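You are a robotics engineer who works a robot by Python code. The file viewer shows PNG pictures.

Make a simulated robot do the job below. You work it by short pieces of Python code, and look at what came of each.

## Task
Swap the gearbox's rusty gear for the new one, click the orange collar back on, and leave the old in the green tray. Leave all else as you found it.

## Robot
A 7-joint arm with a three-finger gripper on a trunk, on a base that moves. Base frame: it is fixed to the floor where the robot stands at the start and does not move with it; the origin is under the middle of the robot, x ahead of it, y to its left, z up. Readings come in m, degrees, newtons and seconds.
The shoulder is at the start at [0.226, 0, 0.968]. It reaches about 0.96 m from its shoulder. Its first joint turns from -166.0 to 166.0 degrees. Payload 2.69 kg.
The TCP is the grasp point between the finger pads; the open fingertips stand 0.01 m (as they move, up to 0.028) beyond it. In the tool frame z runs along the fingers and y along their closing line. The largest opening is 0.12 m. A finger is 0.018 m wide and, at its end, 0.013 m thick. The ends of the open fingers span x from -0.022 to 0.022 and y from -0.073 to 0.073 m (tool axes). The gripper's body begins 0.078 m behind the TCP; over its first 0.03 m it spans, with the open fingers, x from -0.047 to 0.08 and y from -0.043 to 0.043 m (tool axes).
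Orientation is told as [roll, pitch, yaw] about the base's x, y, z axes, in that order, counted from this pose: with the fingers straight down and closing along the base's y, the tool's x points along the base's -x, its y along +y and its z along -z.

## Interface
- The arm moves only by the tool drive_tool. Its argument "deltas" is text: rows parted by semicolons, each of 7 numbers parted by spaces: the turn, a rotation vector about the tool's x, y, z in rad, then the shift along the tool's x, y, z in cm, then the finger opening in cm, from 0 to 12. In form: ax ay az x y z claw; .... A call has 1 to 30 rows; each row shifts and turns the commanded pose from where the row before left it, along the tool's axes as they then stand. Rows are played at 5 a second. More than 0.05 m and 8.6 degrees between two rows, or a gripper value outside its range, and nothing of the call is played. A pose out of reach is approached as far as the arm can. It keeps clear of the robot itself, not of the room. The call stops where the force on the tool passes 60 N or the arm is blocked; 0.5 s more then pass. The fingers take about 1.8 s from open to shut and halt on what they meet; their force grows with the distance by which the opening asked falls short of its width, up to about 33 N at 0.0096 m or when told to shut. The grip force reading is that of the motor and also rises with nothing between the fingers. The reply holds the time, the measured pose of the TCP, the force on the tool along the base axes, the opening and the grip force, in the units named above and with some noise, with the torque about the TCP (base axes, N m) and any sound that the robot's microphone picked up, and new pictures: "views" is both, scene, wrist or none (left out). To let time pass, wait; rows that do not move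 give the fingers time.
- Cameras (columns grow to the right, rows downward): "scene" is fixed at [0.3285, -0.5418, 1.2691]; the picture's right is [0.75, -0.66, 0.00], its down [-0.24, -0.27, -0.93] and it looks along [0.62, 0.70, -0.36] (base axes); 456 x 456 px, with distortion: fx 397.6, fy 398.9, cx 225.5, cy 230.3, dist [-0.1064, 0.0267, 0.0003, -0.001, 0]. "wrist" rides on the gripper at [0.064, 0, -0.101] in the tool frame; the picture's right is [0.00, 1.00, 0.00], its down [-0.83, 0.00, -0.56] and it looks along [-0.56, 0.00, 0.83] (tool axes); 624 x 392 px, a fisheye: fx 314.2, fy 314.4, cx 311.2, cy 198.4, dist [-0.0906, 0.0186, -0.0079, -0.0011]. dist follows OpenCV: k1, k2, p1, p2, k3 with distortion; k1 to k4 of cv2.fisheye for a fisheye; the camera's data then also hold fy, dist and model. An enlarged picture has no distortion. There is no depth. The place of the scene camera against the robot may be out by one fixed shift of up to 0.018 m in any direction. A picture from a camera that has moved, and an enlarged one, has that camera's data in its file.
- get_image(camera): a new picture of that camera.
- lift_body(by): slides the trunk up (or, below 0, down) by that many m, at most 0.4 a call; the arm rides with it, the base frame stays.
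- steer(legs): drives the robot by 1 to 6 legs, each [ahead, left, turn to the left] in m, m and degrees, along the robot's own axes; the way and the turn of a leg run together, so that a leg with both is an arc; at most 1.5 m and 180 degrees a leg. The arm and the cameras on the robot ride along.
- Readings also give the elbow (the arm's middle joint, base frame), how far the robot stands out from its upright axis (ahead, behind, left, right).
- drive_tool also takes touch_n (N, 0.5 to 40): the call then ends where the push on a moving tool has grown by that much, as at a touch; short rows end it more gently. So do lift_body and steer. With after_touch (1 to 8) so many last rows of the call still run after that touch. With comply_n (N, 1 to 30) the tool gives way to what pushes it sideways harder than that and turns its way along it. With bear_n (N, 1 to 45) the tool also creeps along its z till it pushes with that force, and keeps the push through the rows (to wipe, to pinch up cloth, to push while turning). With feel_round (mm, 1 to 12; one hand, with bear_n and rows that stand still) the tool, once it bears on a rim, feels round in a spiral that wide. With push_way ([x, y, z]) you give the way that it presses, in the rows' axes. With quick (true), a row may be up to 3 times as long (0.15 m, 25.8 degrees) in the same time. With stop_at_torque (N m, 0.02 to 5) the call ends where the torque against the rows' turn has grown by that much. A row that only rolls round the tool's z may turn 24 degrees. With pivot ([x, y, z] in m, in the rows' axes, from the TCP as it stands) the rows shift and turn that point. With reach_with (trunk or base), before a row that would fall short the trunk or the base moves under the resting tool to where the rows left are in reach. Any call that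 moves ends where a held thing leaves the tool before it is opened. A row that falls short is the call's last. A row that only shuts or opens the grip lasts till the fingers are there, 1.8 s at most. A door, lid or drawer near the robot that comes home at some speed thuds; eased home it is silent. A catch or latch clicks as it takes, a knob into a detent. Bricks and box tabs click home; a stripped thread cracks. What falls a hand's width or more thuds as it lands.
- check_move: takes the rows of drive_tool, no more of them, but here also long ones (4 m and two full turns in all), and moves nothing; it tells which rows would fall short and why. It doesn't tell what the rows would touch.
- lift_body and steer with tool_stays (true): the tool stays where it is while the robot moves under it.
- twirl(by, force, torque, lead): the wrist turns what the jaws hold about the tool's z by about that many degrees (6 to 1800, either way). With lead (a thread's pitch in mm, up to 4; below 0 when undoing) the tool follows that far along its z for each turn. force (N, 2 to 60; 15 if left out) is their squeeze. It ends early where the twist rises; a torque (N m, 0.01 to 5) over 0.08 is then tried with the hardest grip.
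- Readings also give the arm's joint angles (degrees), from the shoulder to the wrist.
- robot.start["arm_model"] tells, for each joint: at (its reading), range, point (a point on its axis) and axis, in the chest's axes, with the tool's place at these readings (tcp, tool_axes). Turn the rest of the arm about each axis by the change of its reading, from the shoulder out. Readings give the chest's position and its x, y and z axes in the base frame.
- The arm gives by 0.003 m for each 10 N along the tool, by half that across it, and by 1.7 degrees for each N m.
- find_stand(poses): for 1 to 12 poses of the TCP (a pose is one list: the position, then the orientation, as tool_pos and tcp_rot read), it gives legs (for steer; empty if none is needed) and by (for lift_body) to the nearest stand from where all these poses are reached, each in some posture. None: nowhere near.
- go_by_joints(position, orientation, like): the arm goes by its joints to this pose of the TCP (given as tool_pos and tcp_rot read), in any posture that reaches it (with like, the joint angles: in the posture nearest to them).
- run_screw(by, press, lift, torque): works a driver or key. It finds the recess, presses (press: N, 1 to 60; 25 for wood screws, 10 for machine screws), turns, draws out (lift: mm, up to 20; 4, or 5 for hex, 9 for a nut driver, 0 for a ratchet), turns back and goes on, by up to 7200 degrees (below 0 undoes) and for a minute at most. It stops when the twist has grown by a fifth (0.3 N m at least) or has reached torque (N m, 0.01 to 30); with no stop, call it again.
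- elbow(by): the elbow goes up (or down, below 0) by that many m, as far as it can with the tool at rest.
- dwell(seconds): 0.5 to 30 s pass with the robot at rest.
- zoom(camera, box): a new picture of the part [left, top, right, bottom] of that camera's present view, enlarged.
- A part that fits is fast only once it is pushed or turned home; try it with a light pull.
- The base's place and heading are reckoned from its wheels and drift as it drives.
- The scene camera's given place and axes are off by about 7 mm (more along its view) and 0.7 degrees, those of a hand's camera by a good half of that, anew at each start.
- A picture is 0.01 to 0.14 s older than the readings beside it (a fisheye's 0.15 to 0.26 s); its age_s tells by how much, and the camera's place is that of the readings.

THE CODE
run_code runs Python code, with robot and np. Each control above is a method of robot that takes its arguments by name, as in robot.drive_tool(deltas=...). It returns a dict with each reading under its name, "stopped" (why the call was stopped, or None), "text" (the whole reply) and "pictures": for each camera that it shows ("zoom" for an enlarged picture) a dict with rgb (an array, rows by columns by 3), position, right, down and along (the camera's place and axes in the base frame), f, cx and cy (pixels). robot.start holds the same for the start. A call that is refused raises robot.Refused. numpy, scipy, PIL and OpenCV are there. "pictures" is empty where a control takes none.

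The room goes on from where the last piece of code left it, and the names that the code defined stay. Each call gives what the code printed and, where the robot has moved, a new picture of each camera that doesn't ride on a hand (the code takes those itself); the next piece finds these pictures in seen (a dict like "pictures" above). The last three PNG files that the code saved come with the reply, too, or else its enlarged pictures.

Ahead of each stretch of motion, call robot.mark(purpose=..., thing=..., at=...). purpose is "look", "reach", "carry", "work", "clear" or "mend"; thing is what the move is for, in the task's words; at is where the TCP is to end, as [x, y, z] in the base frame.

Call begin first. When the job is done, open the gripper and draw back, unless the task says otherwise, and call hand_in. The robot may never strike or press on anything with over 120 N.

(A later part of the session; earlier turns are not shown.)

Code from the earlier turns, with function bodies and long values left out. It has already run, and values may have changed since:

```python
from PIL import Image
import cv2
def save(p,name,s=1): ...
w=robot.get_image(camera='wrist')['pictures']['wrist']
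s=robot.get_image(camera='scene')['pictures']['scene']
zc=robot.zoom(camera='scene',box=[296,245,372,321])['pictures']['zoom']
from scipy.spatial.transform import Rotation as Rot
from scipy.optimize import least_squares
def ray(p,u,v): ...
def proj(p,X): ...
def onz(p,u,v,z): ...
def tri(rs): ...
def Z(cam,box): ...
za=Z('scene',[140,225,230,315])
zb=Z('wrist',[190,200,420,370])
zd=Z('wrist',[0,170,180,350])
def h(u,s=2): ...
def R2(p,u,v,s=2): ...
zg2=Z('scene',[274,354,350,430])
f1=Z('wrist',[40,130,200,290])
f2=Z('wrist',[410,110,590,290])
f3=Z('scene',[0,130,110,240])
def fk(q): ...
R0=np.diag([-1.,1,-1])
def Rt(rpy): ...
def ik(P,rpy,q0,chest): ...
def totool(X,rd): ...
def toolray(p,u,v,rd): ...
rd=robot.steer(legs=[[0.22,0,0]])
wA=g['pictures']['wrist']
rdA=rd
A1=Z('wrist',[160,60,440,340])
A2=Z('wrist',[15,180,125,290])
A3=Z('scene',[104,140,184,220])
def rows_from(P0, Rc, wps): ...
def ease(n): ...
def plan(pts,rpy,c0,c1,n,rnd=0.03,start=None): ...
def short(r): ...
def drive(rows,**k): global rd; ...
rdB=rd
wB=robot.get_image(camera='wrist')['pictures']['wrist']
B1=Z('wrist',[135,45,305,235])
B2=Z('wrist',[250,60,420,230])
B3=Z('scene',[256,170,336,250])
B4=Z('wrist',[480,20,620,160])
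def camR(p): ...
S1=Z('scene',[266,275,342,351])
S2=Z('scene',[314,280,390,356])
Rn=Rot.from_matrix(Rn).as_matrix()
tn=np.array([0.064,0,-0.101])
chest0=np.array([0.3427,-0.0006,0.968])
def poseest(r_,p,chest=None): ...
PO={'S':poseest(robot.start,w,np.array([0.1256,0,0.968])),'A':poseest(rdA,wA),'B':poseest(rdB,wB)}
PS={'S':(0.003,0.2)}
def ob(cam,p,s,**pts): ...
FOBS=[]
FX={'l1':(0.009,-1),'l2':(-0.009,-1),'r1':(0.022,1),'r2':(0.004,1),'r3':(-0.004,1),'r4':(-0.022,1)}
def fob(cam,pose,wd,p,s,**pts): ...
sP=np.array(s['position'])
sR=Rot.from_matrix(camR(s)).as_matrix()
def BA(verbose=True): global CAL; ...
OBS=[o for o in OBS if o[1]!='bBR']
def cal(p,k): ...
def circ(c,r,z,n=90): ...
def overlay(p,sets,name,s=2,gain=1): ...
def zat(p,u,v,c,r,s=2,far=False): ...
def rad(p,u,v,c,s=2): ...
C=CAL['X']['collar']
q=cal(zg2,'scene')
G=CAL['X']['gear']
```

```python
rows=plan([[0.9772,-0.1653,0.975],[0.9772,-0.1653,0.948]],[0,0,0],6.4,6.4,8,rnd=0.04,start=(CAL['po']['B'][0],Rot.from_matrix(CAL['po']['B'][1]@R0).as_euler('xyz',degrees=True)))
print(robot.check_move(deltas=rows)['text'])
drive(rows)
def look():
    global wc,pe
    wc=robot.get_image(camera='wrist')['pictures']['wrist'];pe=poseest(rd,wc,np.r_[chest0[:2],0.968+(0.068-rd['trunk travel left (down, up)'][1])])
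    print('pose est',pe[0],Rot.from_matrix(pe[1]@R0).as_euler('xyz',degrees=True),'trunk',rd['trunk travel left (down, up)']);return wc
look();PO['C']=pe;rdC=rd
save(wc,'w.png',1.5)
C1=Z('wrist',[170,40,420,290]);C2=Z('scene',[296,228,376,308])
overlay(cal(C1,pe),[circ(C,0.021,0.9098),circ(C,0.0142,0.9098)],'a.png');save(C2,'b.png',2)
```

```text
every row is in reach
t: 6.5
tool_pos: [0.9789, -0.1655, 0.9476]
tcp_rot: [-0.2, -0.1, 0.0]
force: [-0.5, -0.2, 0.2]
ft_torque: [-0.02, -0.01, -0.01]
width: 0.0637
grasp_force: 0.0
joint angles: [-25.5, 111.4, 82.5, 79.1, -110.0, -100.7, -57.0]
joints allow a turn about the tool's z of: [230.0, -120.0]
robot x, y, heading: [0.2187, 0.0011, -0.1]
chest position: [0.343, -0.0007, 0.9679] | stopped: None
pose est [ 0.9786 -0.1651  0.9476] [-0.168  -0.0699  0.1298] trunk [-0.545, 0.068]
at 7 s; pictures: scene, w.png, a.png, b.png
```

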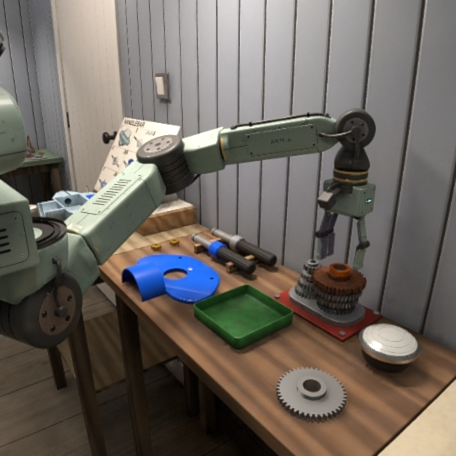

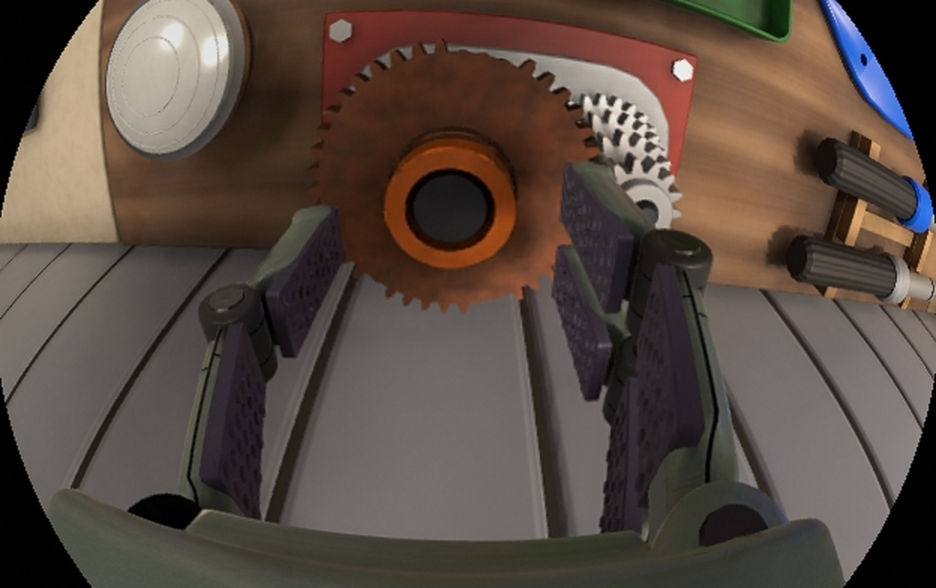

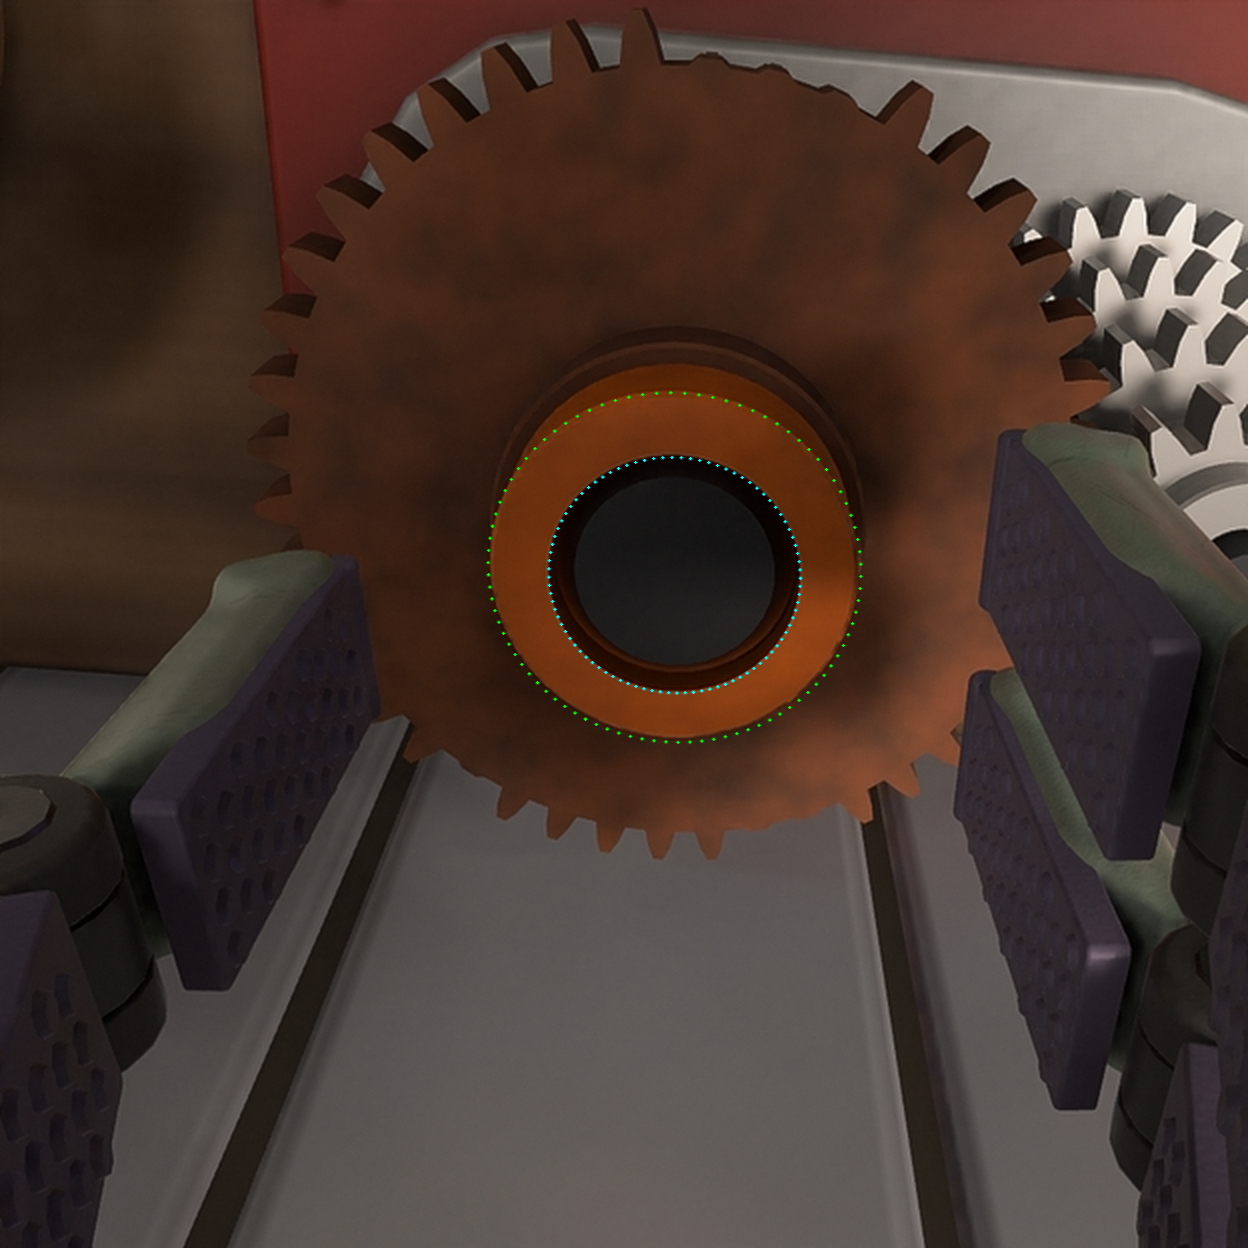

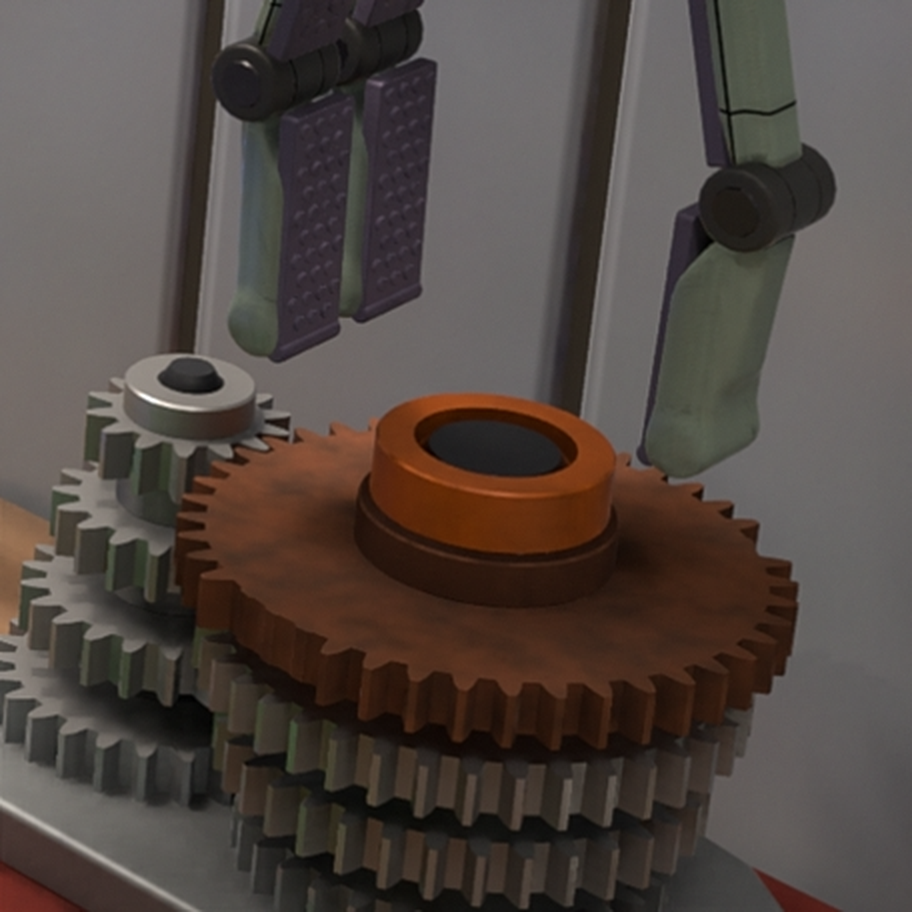

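```python
C3=Z('wrist',[200,0,480,280])
def st(): return (pe[0],Rot.from_matrix(pe[1]@R0).as_euler('xyz',degrees=True))
rows=plan([[0.9772,-0.1653,0.9280]],[0,0,0],6.4,5.2,4,start=st())
drive(rows)
look();PO['D']=pe
D1=Z('wrist',[190,70,410,290]);D2=Z('scene',[300,235,376,311])
overlay(cal(D1,pe),[circ(C,0.021,0.9098),circ(C,0.0142,0.9098)],'a.png');save(D2,'b.png',2);save(C3,'c.png',2)
```

```text
t: 7.6
tool_pos: [0.9761, -0.1663, 0.927]
tcp_rot: [-0.3, -0.1, 0.0]
force: [0.3, 0.5, -0.3]
ft_torque: [-0.02, 0.01, -0.02]
width: 0.0516
grasp_force: 0.2
joint angles: [-26.1, 109.7, 83.0, 81.5, -108.7, -99.2, -58.2]
joints allow a turn about the tool's z of: [230.0, -120.0]
robot x, y, heading: [0.2187, 0.0011, -0.1]
chest position: [0.343, -0.0007, 0.9678] | stopped: None
pose est [ 0.9762 -0.1667  0.9276] [-0.1893 -0.0888  0.1026] trunk [-0.545, 0.068]
at 8 s; pictures: scene, a.png, b.png, c.png
```

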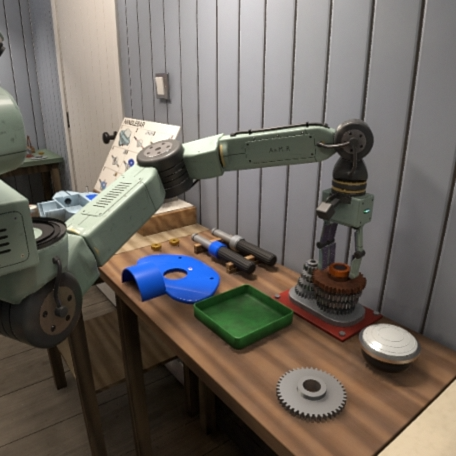

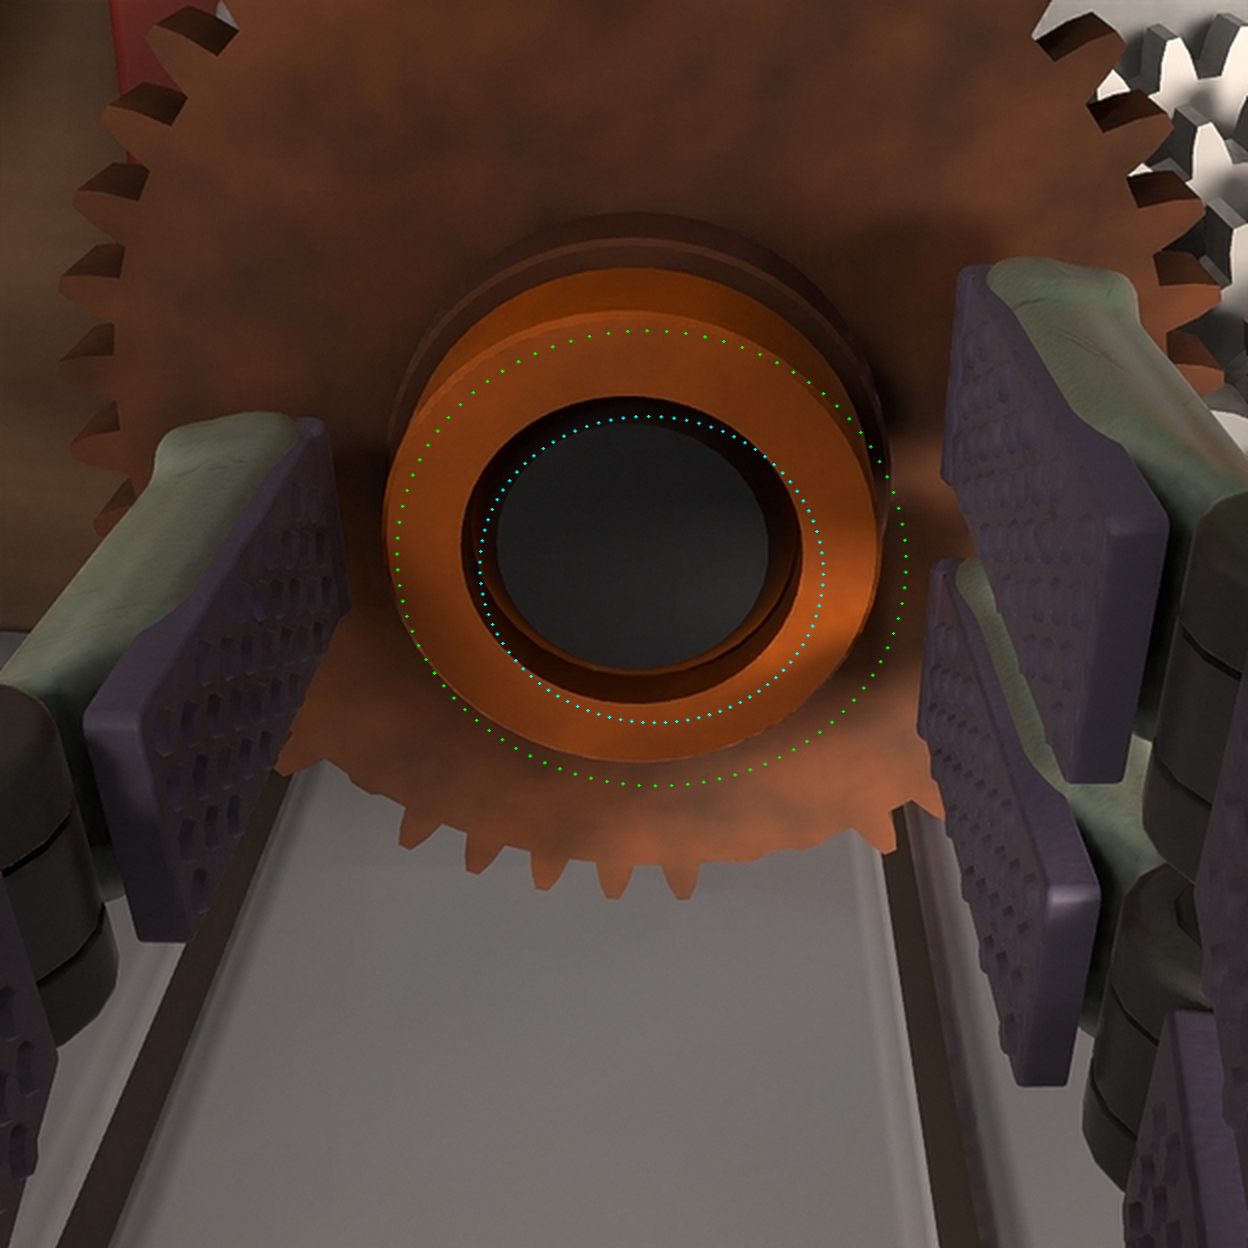

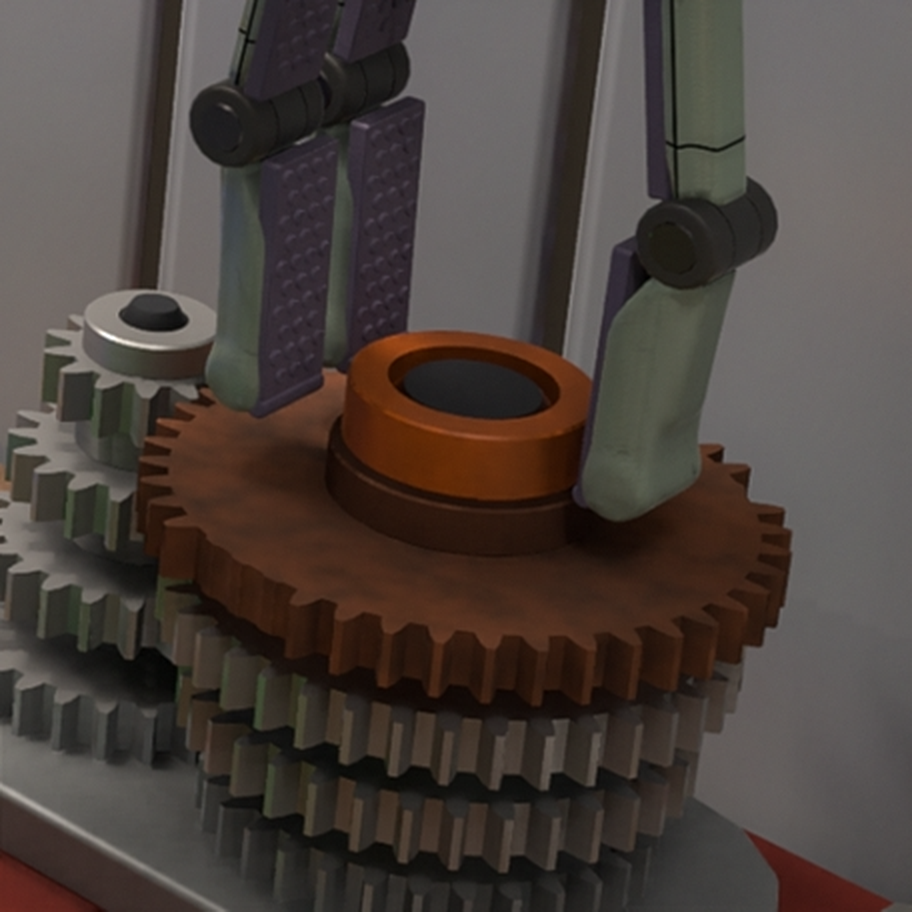

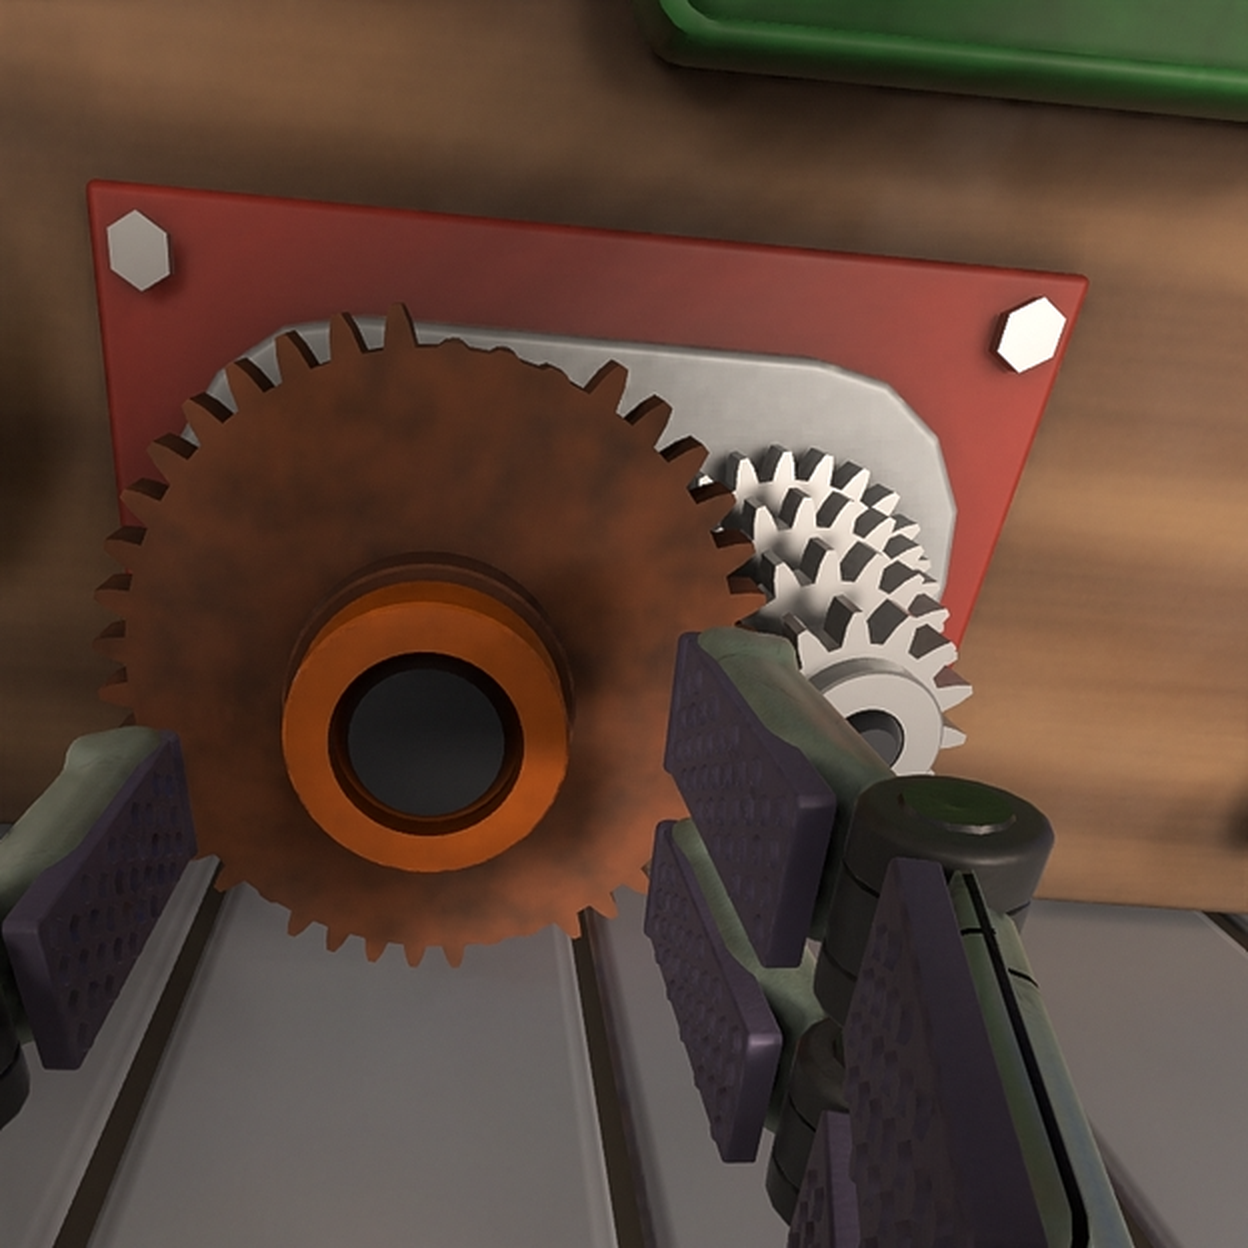

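```python
from scipy.ndimage import map_coordinates, gaussian_filter
def edgepts(p,c,r,z,win=10,sign=0,arc=None,n=120,chan=None):
    im=p['rgb'].astype(float); g=gaussian_filter(im.mean(2) if chan is None else im@np.array(chan,float),0.8)
    a=np.linspace(0,2*np.pi,n,endpoint=False) if arc is None else np.radians(np.linspace(arc[0],arc[1],n))
    mk=lambda rr:np.stack([c[0]+rr*np.cos(a),c[1]+rr*np.sin(a),np.full(len(a),z)],1)
    U=proj(p,mk(r));N=proj(p,mk(r*1.02))-U;N/=np.linalg.norm(N,axis=1)[:,None]
    t=np.arange(-win,win+.01,0.25);out=[]
    for u,nn in zip(U,N):
        xy=u+t[:,None]*nn
        if xy.min()<1 or xy[:,0].max()>g.shape[1]-2 or xy[:,1].max()>g.shape[0]-2: continue
        d=np.gradient(map_coordinates(g,[xy[:,1],xy[:,0]],order=3,prefilter=False));d=np.abs(d) if sign==0 else d*sign
        out.append(xy[np.argmax(d)])
    return np.array(out)
def back(p,U,z):
    d=np.stack([(U[:,0]-p['cx'])/p['f'],(U[:,1]-p['cy'])/p['f'],np.ones(len(U))],1)@camR(p).T
    return p['position']+d*((z-p['position'][2])/d[:,2])[:,None]
def fitc(p,c,r,z,free='r',wins=(16,5,3),**k):
    c=np.array(c[:2],float)
    for win in wins:
        U=edgepts(p,c,r,z,win,**k)
        def f(x):
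            rr,zz=(x[2],z) if free=='r' else ((r,x[2]) if free=='z' else (r,z))
            return (np.linalg.norm(back(p,U,zz)[:,:2]-x[:2],axis=1)-rr)*1000
        so=least_squares(f,[*c,r if free=='r' else z],loss='cauchy',f_scale=0.15 if win<8 else 0.5,x_scale=0.001);c=so.x[:2]
        if free=='r': r=so.x[2]
        elif free=='z': z=so.x[2]
    return np.r_[c,z],r,np.median(np.abs(so.fun))
print('C1',fitc(cal(C1,PO['C']),C,0.0142,0.9098,sign=1,chan=(1,0,-1)))
print('D1',fitc(cal(D1,pe),C,0.0142,0.9098,sign=1,chan=(1,0,-1)))
D3=Z('wrist',[190,70,410,290]);print(D3['position'],D1['position'],D3['age_s'])
print('D3',fitc(cal(D3,pe),C,0.0142,0.9098,sign=1,chan=(1,0,-1)))
print('zc',fitc(cal(zc,'scene'),C,0.0142,0.9098,wins=(4,3),sign=1))
def tips(pe,wd,ext): return np.array([pe[0]+pe[1]@np.array([x,s_*(wd/2+CAL['dy']),ext]) for x,s_ in FX.values()])
print((proj(cal(C2,'scene'),tips(PO['C'],0.0637,0.0259))+.5)*2-.5)
print((proj(cal(D2,'scene'),tips(pe,0.0516,0.0272))+.5)*2-.5)
D4=Z('wrist',[190,0,470,280]);save(D4,'a.png',2)
```

```text
C1 (array([ 0.977 , -0.1653,  0.9098]), np.float64(0.014187261805017476), np.float64(0.0014049654956512989))
D1 (array([ 0.9754, -0.1669,  0.9098]), np.float64(0.01403203720110188), np.float64(0.0010653103617221799))
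[ 0.9119 -0.1671  1.0285] [ 0.9119 -0.1671  1.0285] 0.199
D3 (array([ 0.9754, -0.1669,  0.9098]), np.float64(0.014032789705392401), np.float64(0.0006218301615715585))
zc (array([ 0.9781, -0.165 ,  0.9098]), np.float64(0.014247984869647451), np.float64(0.007487310497740832))
[[637.0714 455.276 ]
 [692.7024 424.9204]
 [281.2355 359.0338]
 [339.2886 331.4059]
 [364.5736 319.3726]
 [420.3415 292.8323]]
[[576.4174 506.9322]
 [634.9399 473.7862]
 [266.853  425.1405]
 [327.6256 394.2996]
 [354.0959 380.8665]
 [412.4799 351.2378]]
at 8 s; pictures: a.png
```

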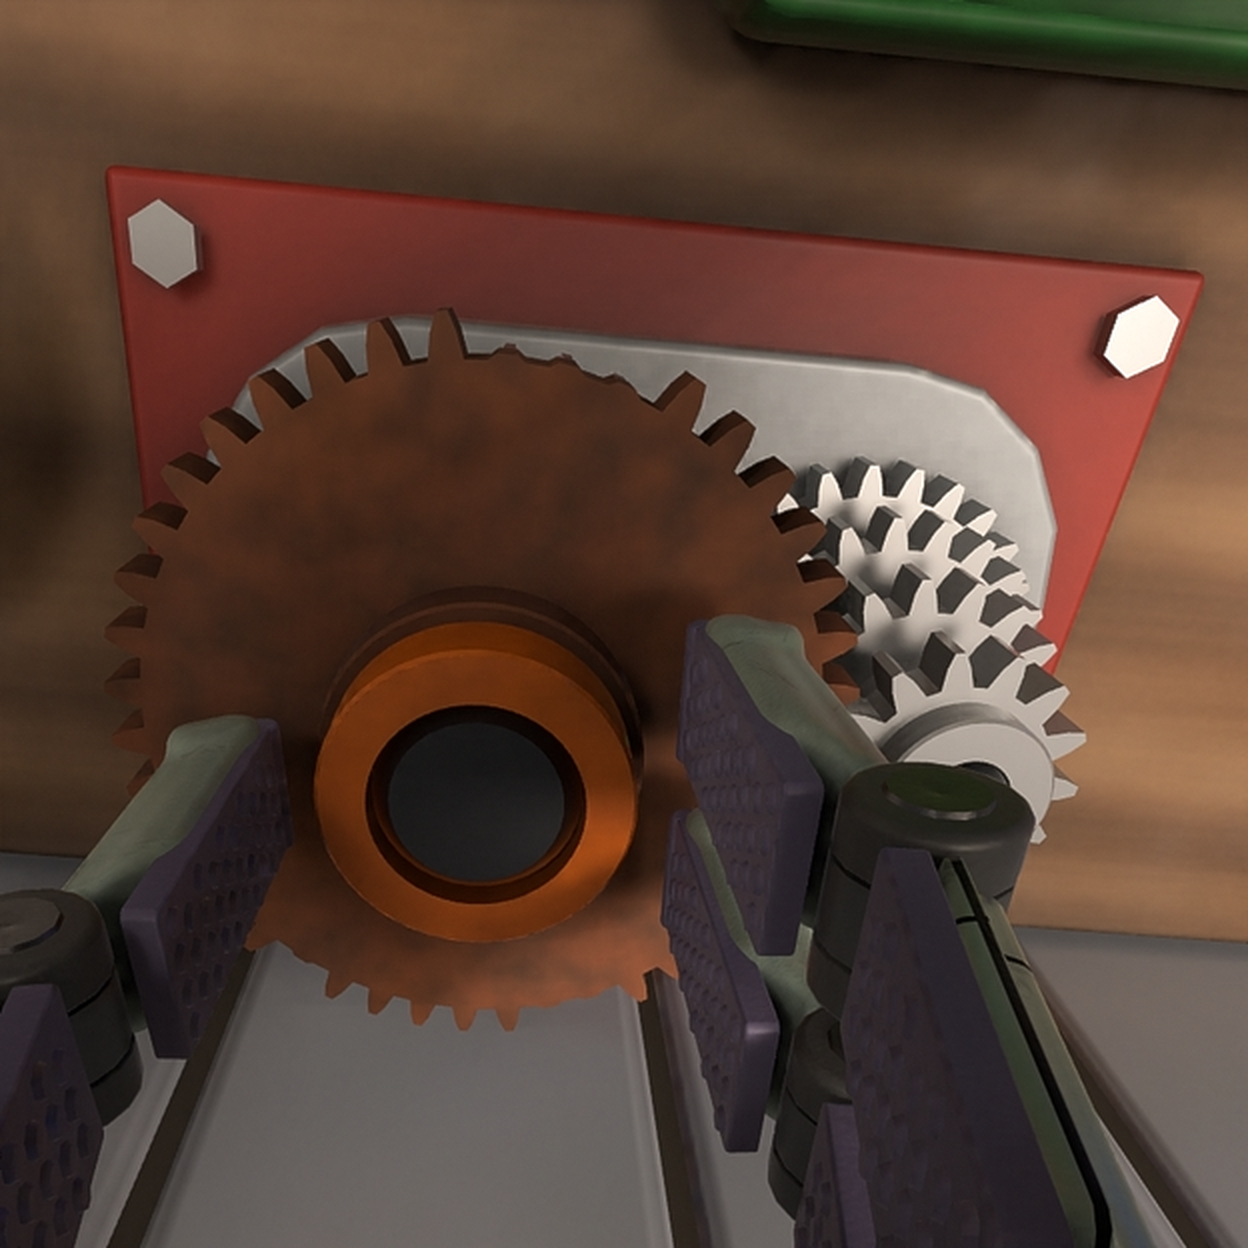

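```python
ob('C',C3,2,bFR=(138,251),bFL=(1032,334));ob('D',D4,2,bFR=(162,244),bFL=(1142,336))
def toolcam(p): return cal(p,(np.zeros(3),R0))   # hand-centred frame with base-like axes
def bore(p,guess,r=0.0142,**k):
    return fitc(toolcam(p),guess,r,guess[2],free='z',**k)
print(bore(D1,[0,0,-0.019],sign=1,chan=(1,0,-1)))
robot.mark(purpose='work',thing='orange collar',at=[0.977,-0.165,0.96])
drive('0 0 0 0 0 0 2.8; 0 0 0 0 0 0 2.8; 0 0 0 0 0 0 2.8')
E1=Z('wrist',[190,70,410,290]);E2=Z('scene',[300,235,376,311]);save(E1,'a.png',1.5);save(E2,'b.png',2)
print(bore(E1,[0,0,-0.019],sign=1,chan=(1,0,-1)))
```

```text
(array([-0.    , -0.0002, -0.0192]), 0.0142, np.float64(0.0014660873182683817))
t: 9.0
tool_pos: [0.9751, -0.1663, 0.9279]
tcp_rot: [-0.3, 0.0, 0.0]
force: [-2.1, -1.1, 0.1]
mean force: [-1.18, -0.14, -0.12]
ft_torque: [0.02, 0.01, 0.01]
width: 0.0413
grasp_force: 32.6
joint angles: [-26.2, 109.7, 83.0, 81.6, -108.8, -99.2, -58.3]
joints allow a turn about the tool's z of: [230.0, -120.0]
robot x, y, heading: [0.2187, 0.0011, -0.1]
chest position: [0.3429, -0.0007, 0.9679] | stopped: None
(array([ 0.0014,  0.0002, -0.017 ]), 0.0142, np.float64(0.0021023261567009593))
at 9 s; pictures: scene, a.png, b.png
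```

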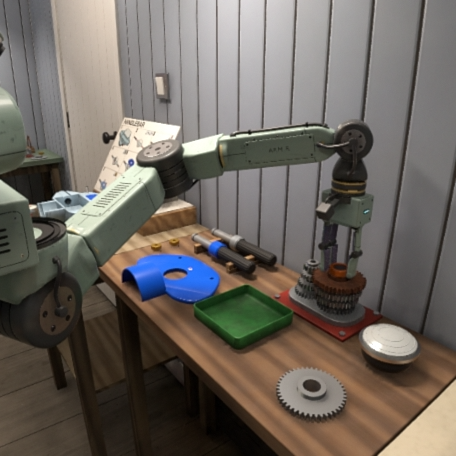

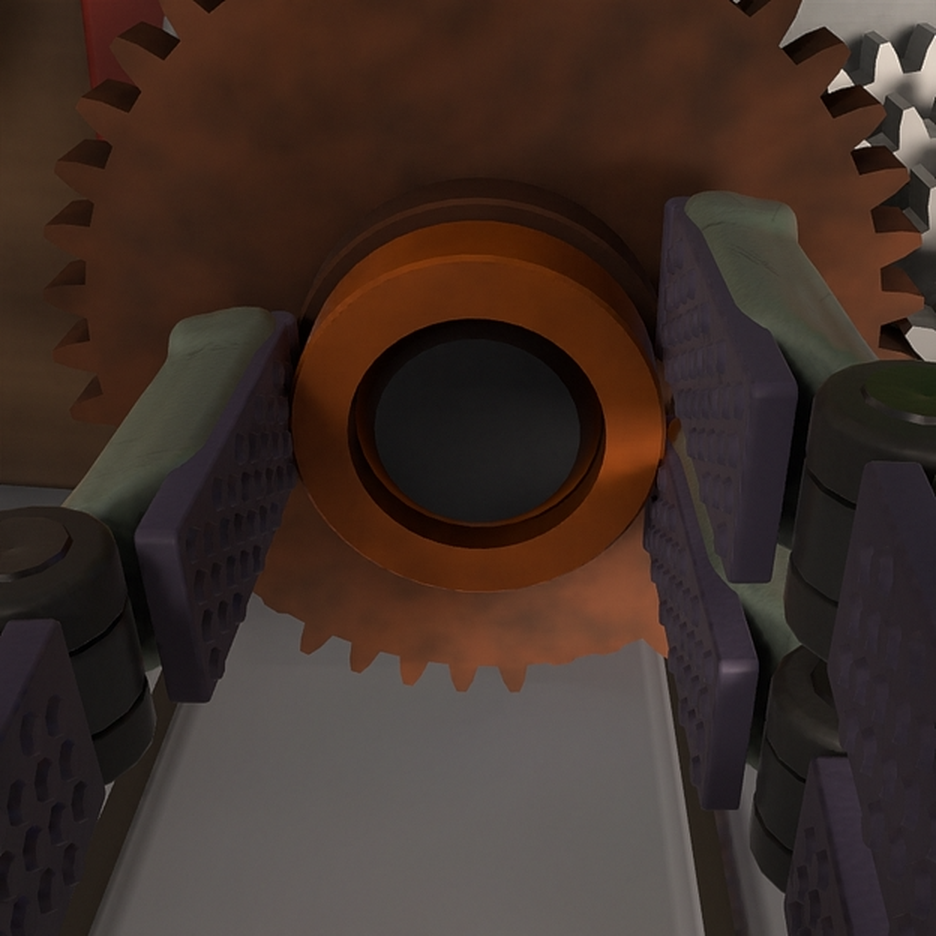

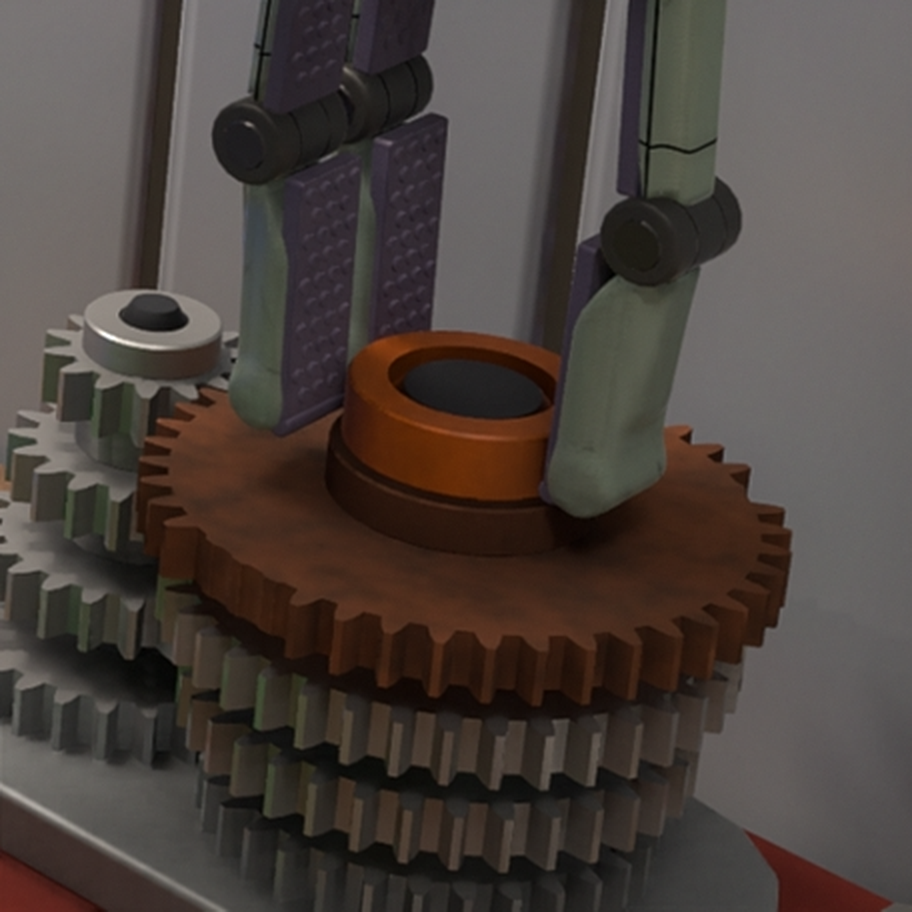

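```python
OBS=[o for o in OBS if o[0]!='D'];PO.pop('D')
look();PO['E']=pe;E3=Z('wrist',[190,0,470,280])
drive('; '.join('0 0 0 0 0 %.2f 2.8'%-d for d in [0.2,0.3,0.3,0.3,0.4,0.5,0.6,0.6,0.3,0]))
look()
F1=Z('wrist',[190,70,410,290]);F2=Z('scene',[300,230,376,306]);save(F1,'a.png',1.5);save(F2,'b.png',2);save(E3,'c.png',2)
print(bore(F1,[0.001,0,-0.017],sign=1,chan=(1,0,-1)))
```

```text
pose est [ 0.9756 -0.1662  0.9279] [-0.2345 -0.034   0.1573] trunk [-0.545, 0.068]
t: 11.1
tool_pos: [0.9749, -0.1656, 0.9631]
tcp_rot: [-0.3, -0.1, 0.0]
force: [0.0, 0.0, -0.5]
ft_torque: [-0.03, -0.01, 0.01]
width: 0.0413
grasp_force: 33.0
joint angles: [-25.2, 112.3, 81.5, 78.2, -110.6, -102.0, -56.9]
joints allow a turn about the tool's z of: [230.0, -120.0]
robot x, y, heading: [0.2187, 0.0011, -0.1]
chest position: [0.3422, 0.0, 0.9685]
heard: pop | stopped: None
pose est [ 0.9756 -0.1663  0.9625] [-0.2791 -0.0861  0.0914] trunk [-0.545, 0.068]
(array([ 0.0014,  0.0002, -0.017 ]), 0.0142, np.float64(0.021421281903794345))
at 11 s; pictures: scene, a.png, b.png, c.png
```

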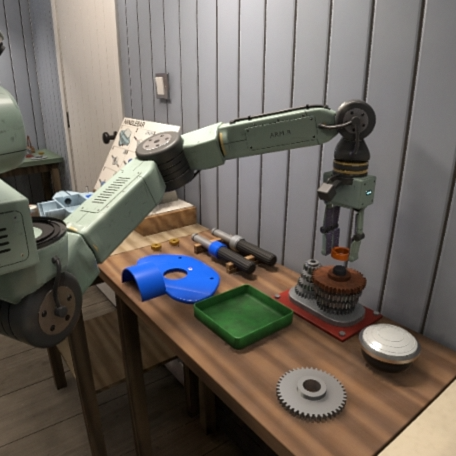

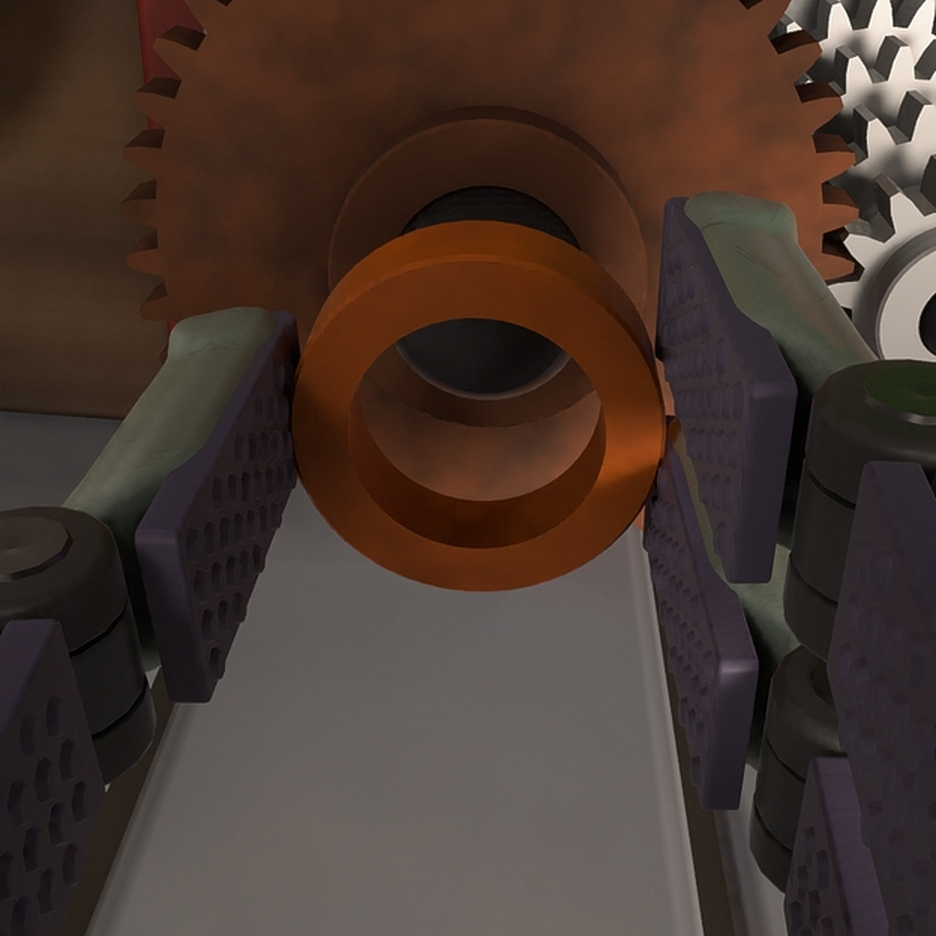

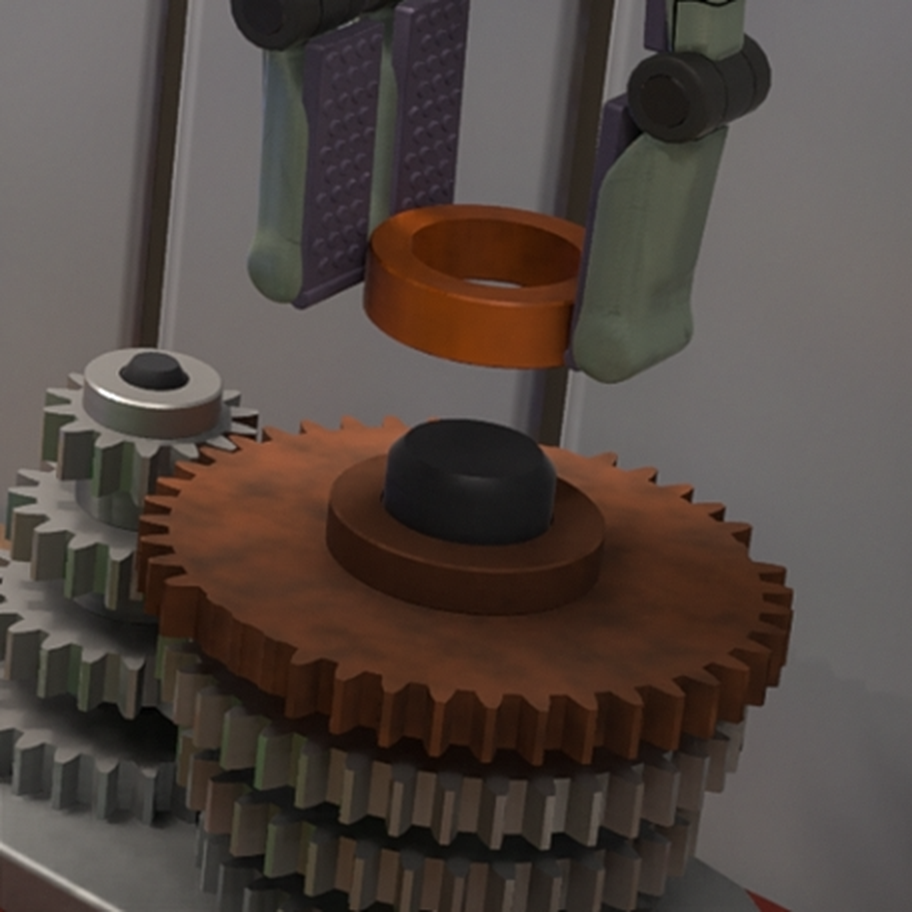

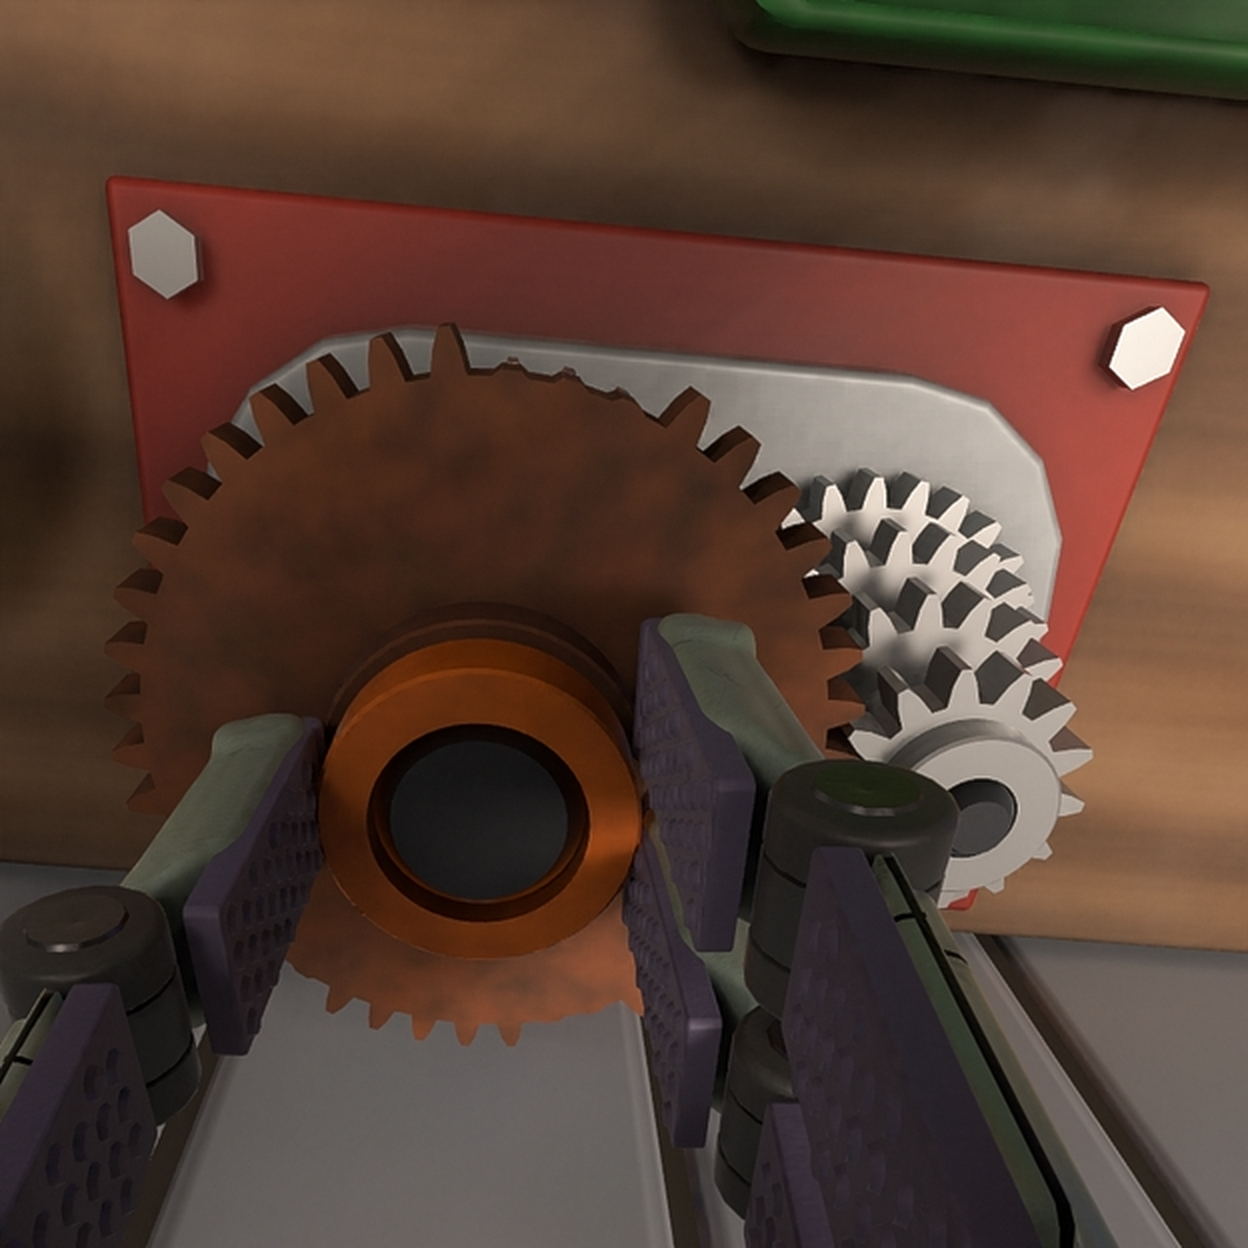

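```python
ob('E',E3,2,bFR=(164,254),bFL=(1148,348))
robot.mark(purpose='carry',thing='orange collar',at=[0.840,-0.195,0.829])
rows=plan([[0.840,-0.195,0.965],[0.840,-0.195,0.838]],[0,0,0],2.8,2.8,12,rnd=0.06,start=st())
print(robot.check_move(deltas=rows)['text'])
drive(rows)
drive('; '.join(['0 0 0 0 0 0.15 2.8']*10),touch_n=2.5)
look()
G1=Z('wrist',[190,70,410,290]);G2=Z('scene',[270,295,370,395]);save(G1,'a.png',1.5);save(G2,'b.png',2);save(wc,'w.png',1.5)
print(bore(G1,[0.001,0,-0.017],sign=1,chan=(1,0,-1)))
```

```text
every row is in reach
t: 14.0
tool_pos: [0.8395, -0.1937, 0.8394]
tcp_rot: [0.2, -0.2, -0.5]
force: [0.2, 0.1, -0.7]
ft_torque: [-0.02, 0.0, 0.03]
width: 0.0413
grasp_force: 33.0
joint angles: [-32.5, 104.0, 82.9, 113.5, -105.5, -91.0, -81.6]
joints allow a turn about the tool's z of: [250.0, -90.0]
robot x, y, heading: [0.2187, 0.0011, -0.1]
chest position: [0.3422, 0.0, 0.9687] | stopped: None
t: 16.1
tool_pos: [0.8393, -0.1927, 0.8301]
tcp_rot: [0.2, -0.2, -0.5]
force: [-0.7, -0.1, 1.0]
ft_torque: [-0.05, -0.02, -0.01]
width: 0.0413
grasp_force: 33.2
joint angles: [-32.4, 103.2, 83.8, 113.8, -104.5, -90.5, -81.8]
joints allow a turn about the tool's z of: [250.0, -90.0]
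robot x, y, heading: [0.2187, 0.0011, -0.1]
chest position: [0.3421, 0.0001, 0.9686]
stopped in row 8: the force on the tool changed by as much as was asked; the commanded pose now lies on the row's line, as far along as the tool got | stopped: stopped in row 8: the force on the tool changed by as much as was asked; the commanded pose now lies on the row's line, as far along as the tool got
pose est [ 0.8393 -0.1933  0.8293] [ 0.2171 -0.103  -0.378 ] trunk [-0.545, 0.068]
(array([ 0.0014,  0.0002, -0.017 ]), 0.0142, np.float64(0.002908428091611022))
at 16 s; pictures: scene, a.png, b.png, w.png
```

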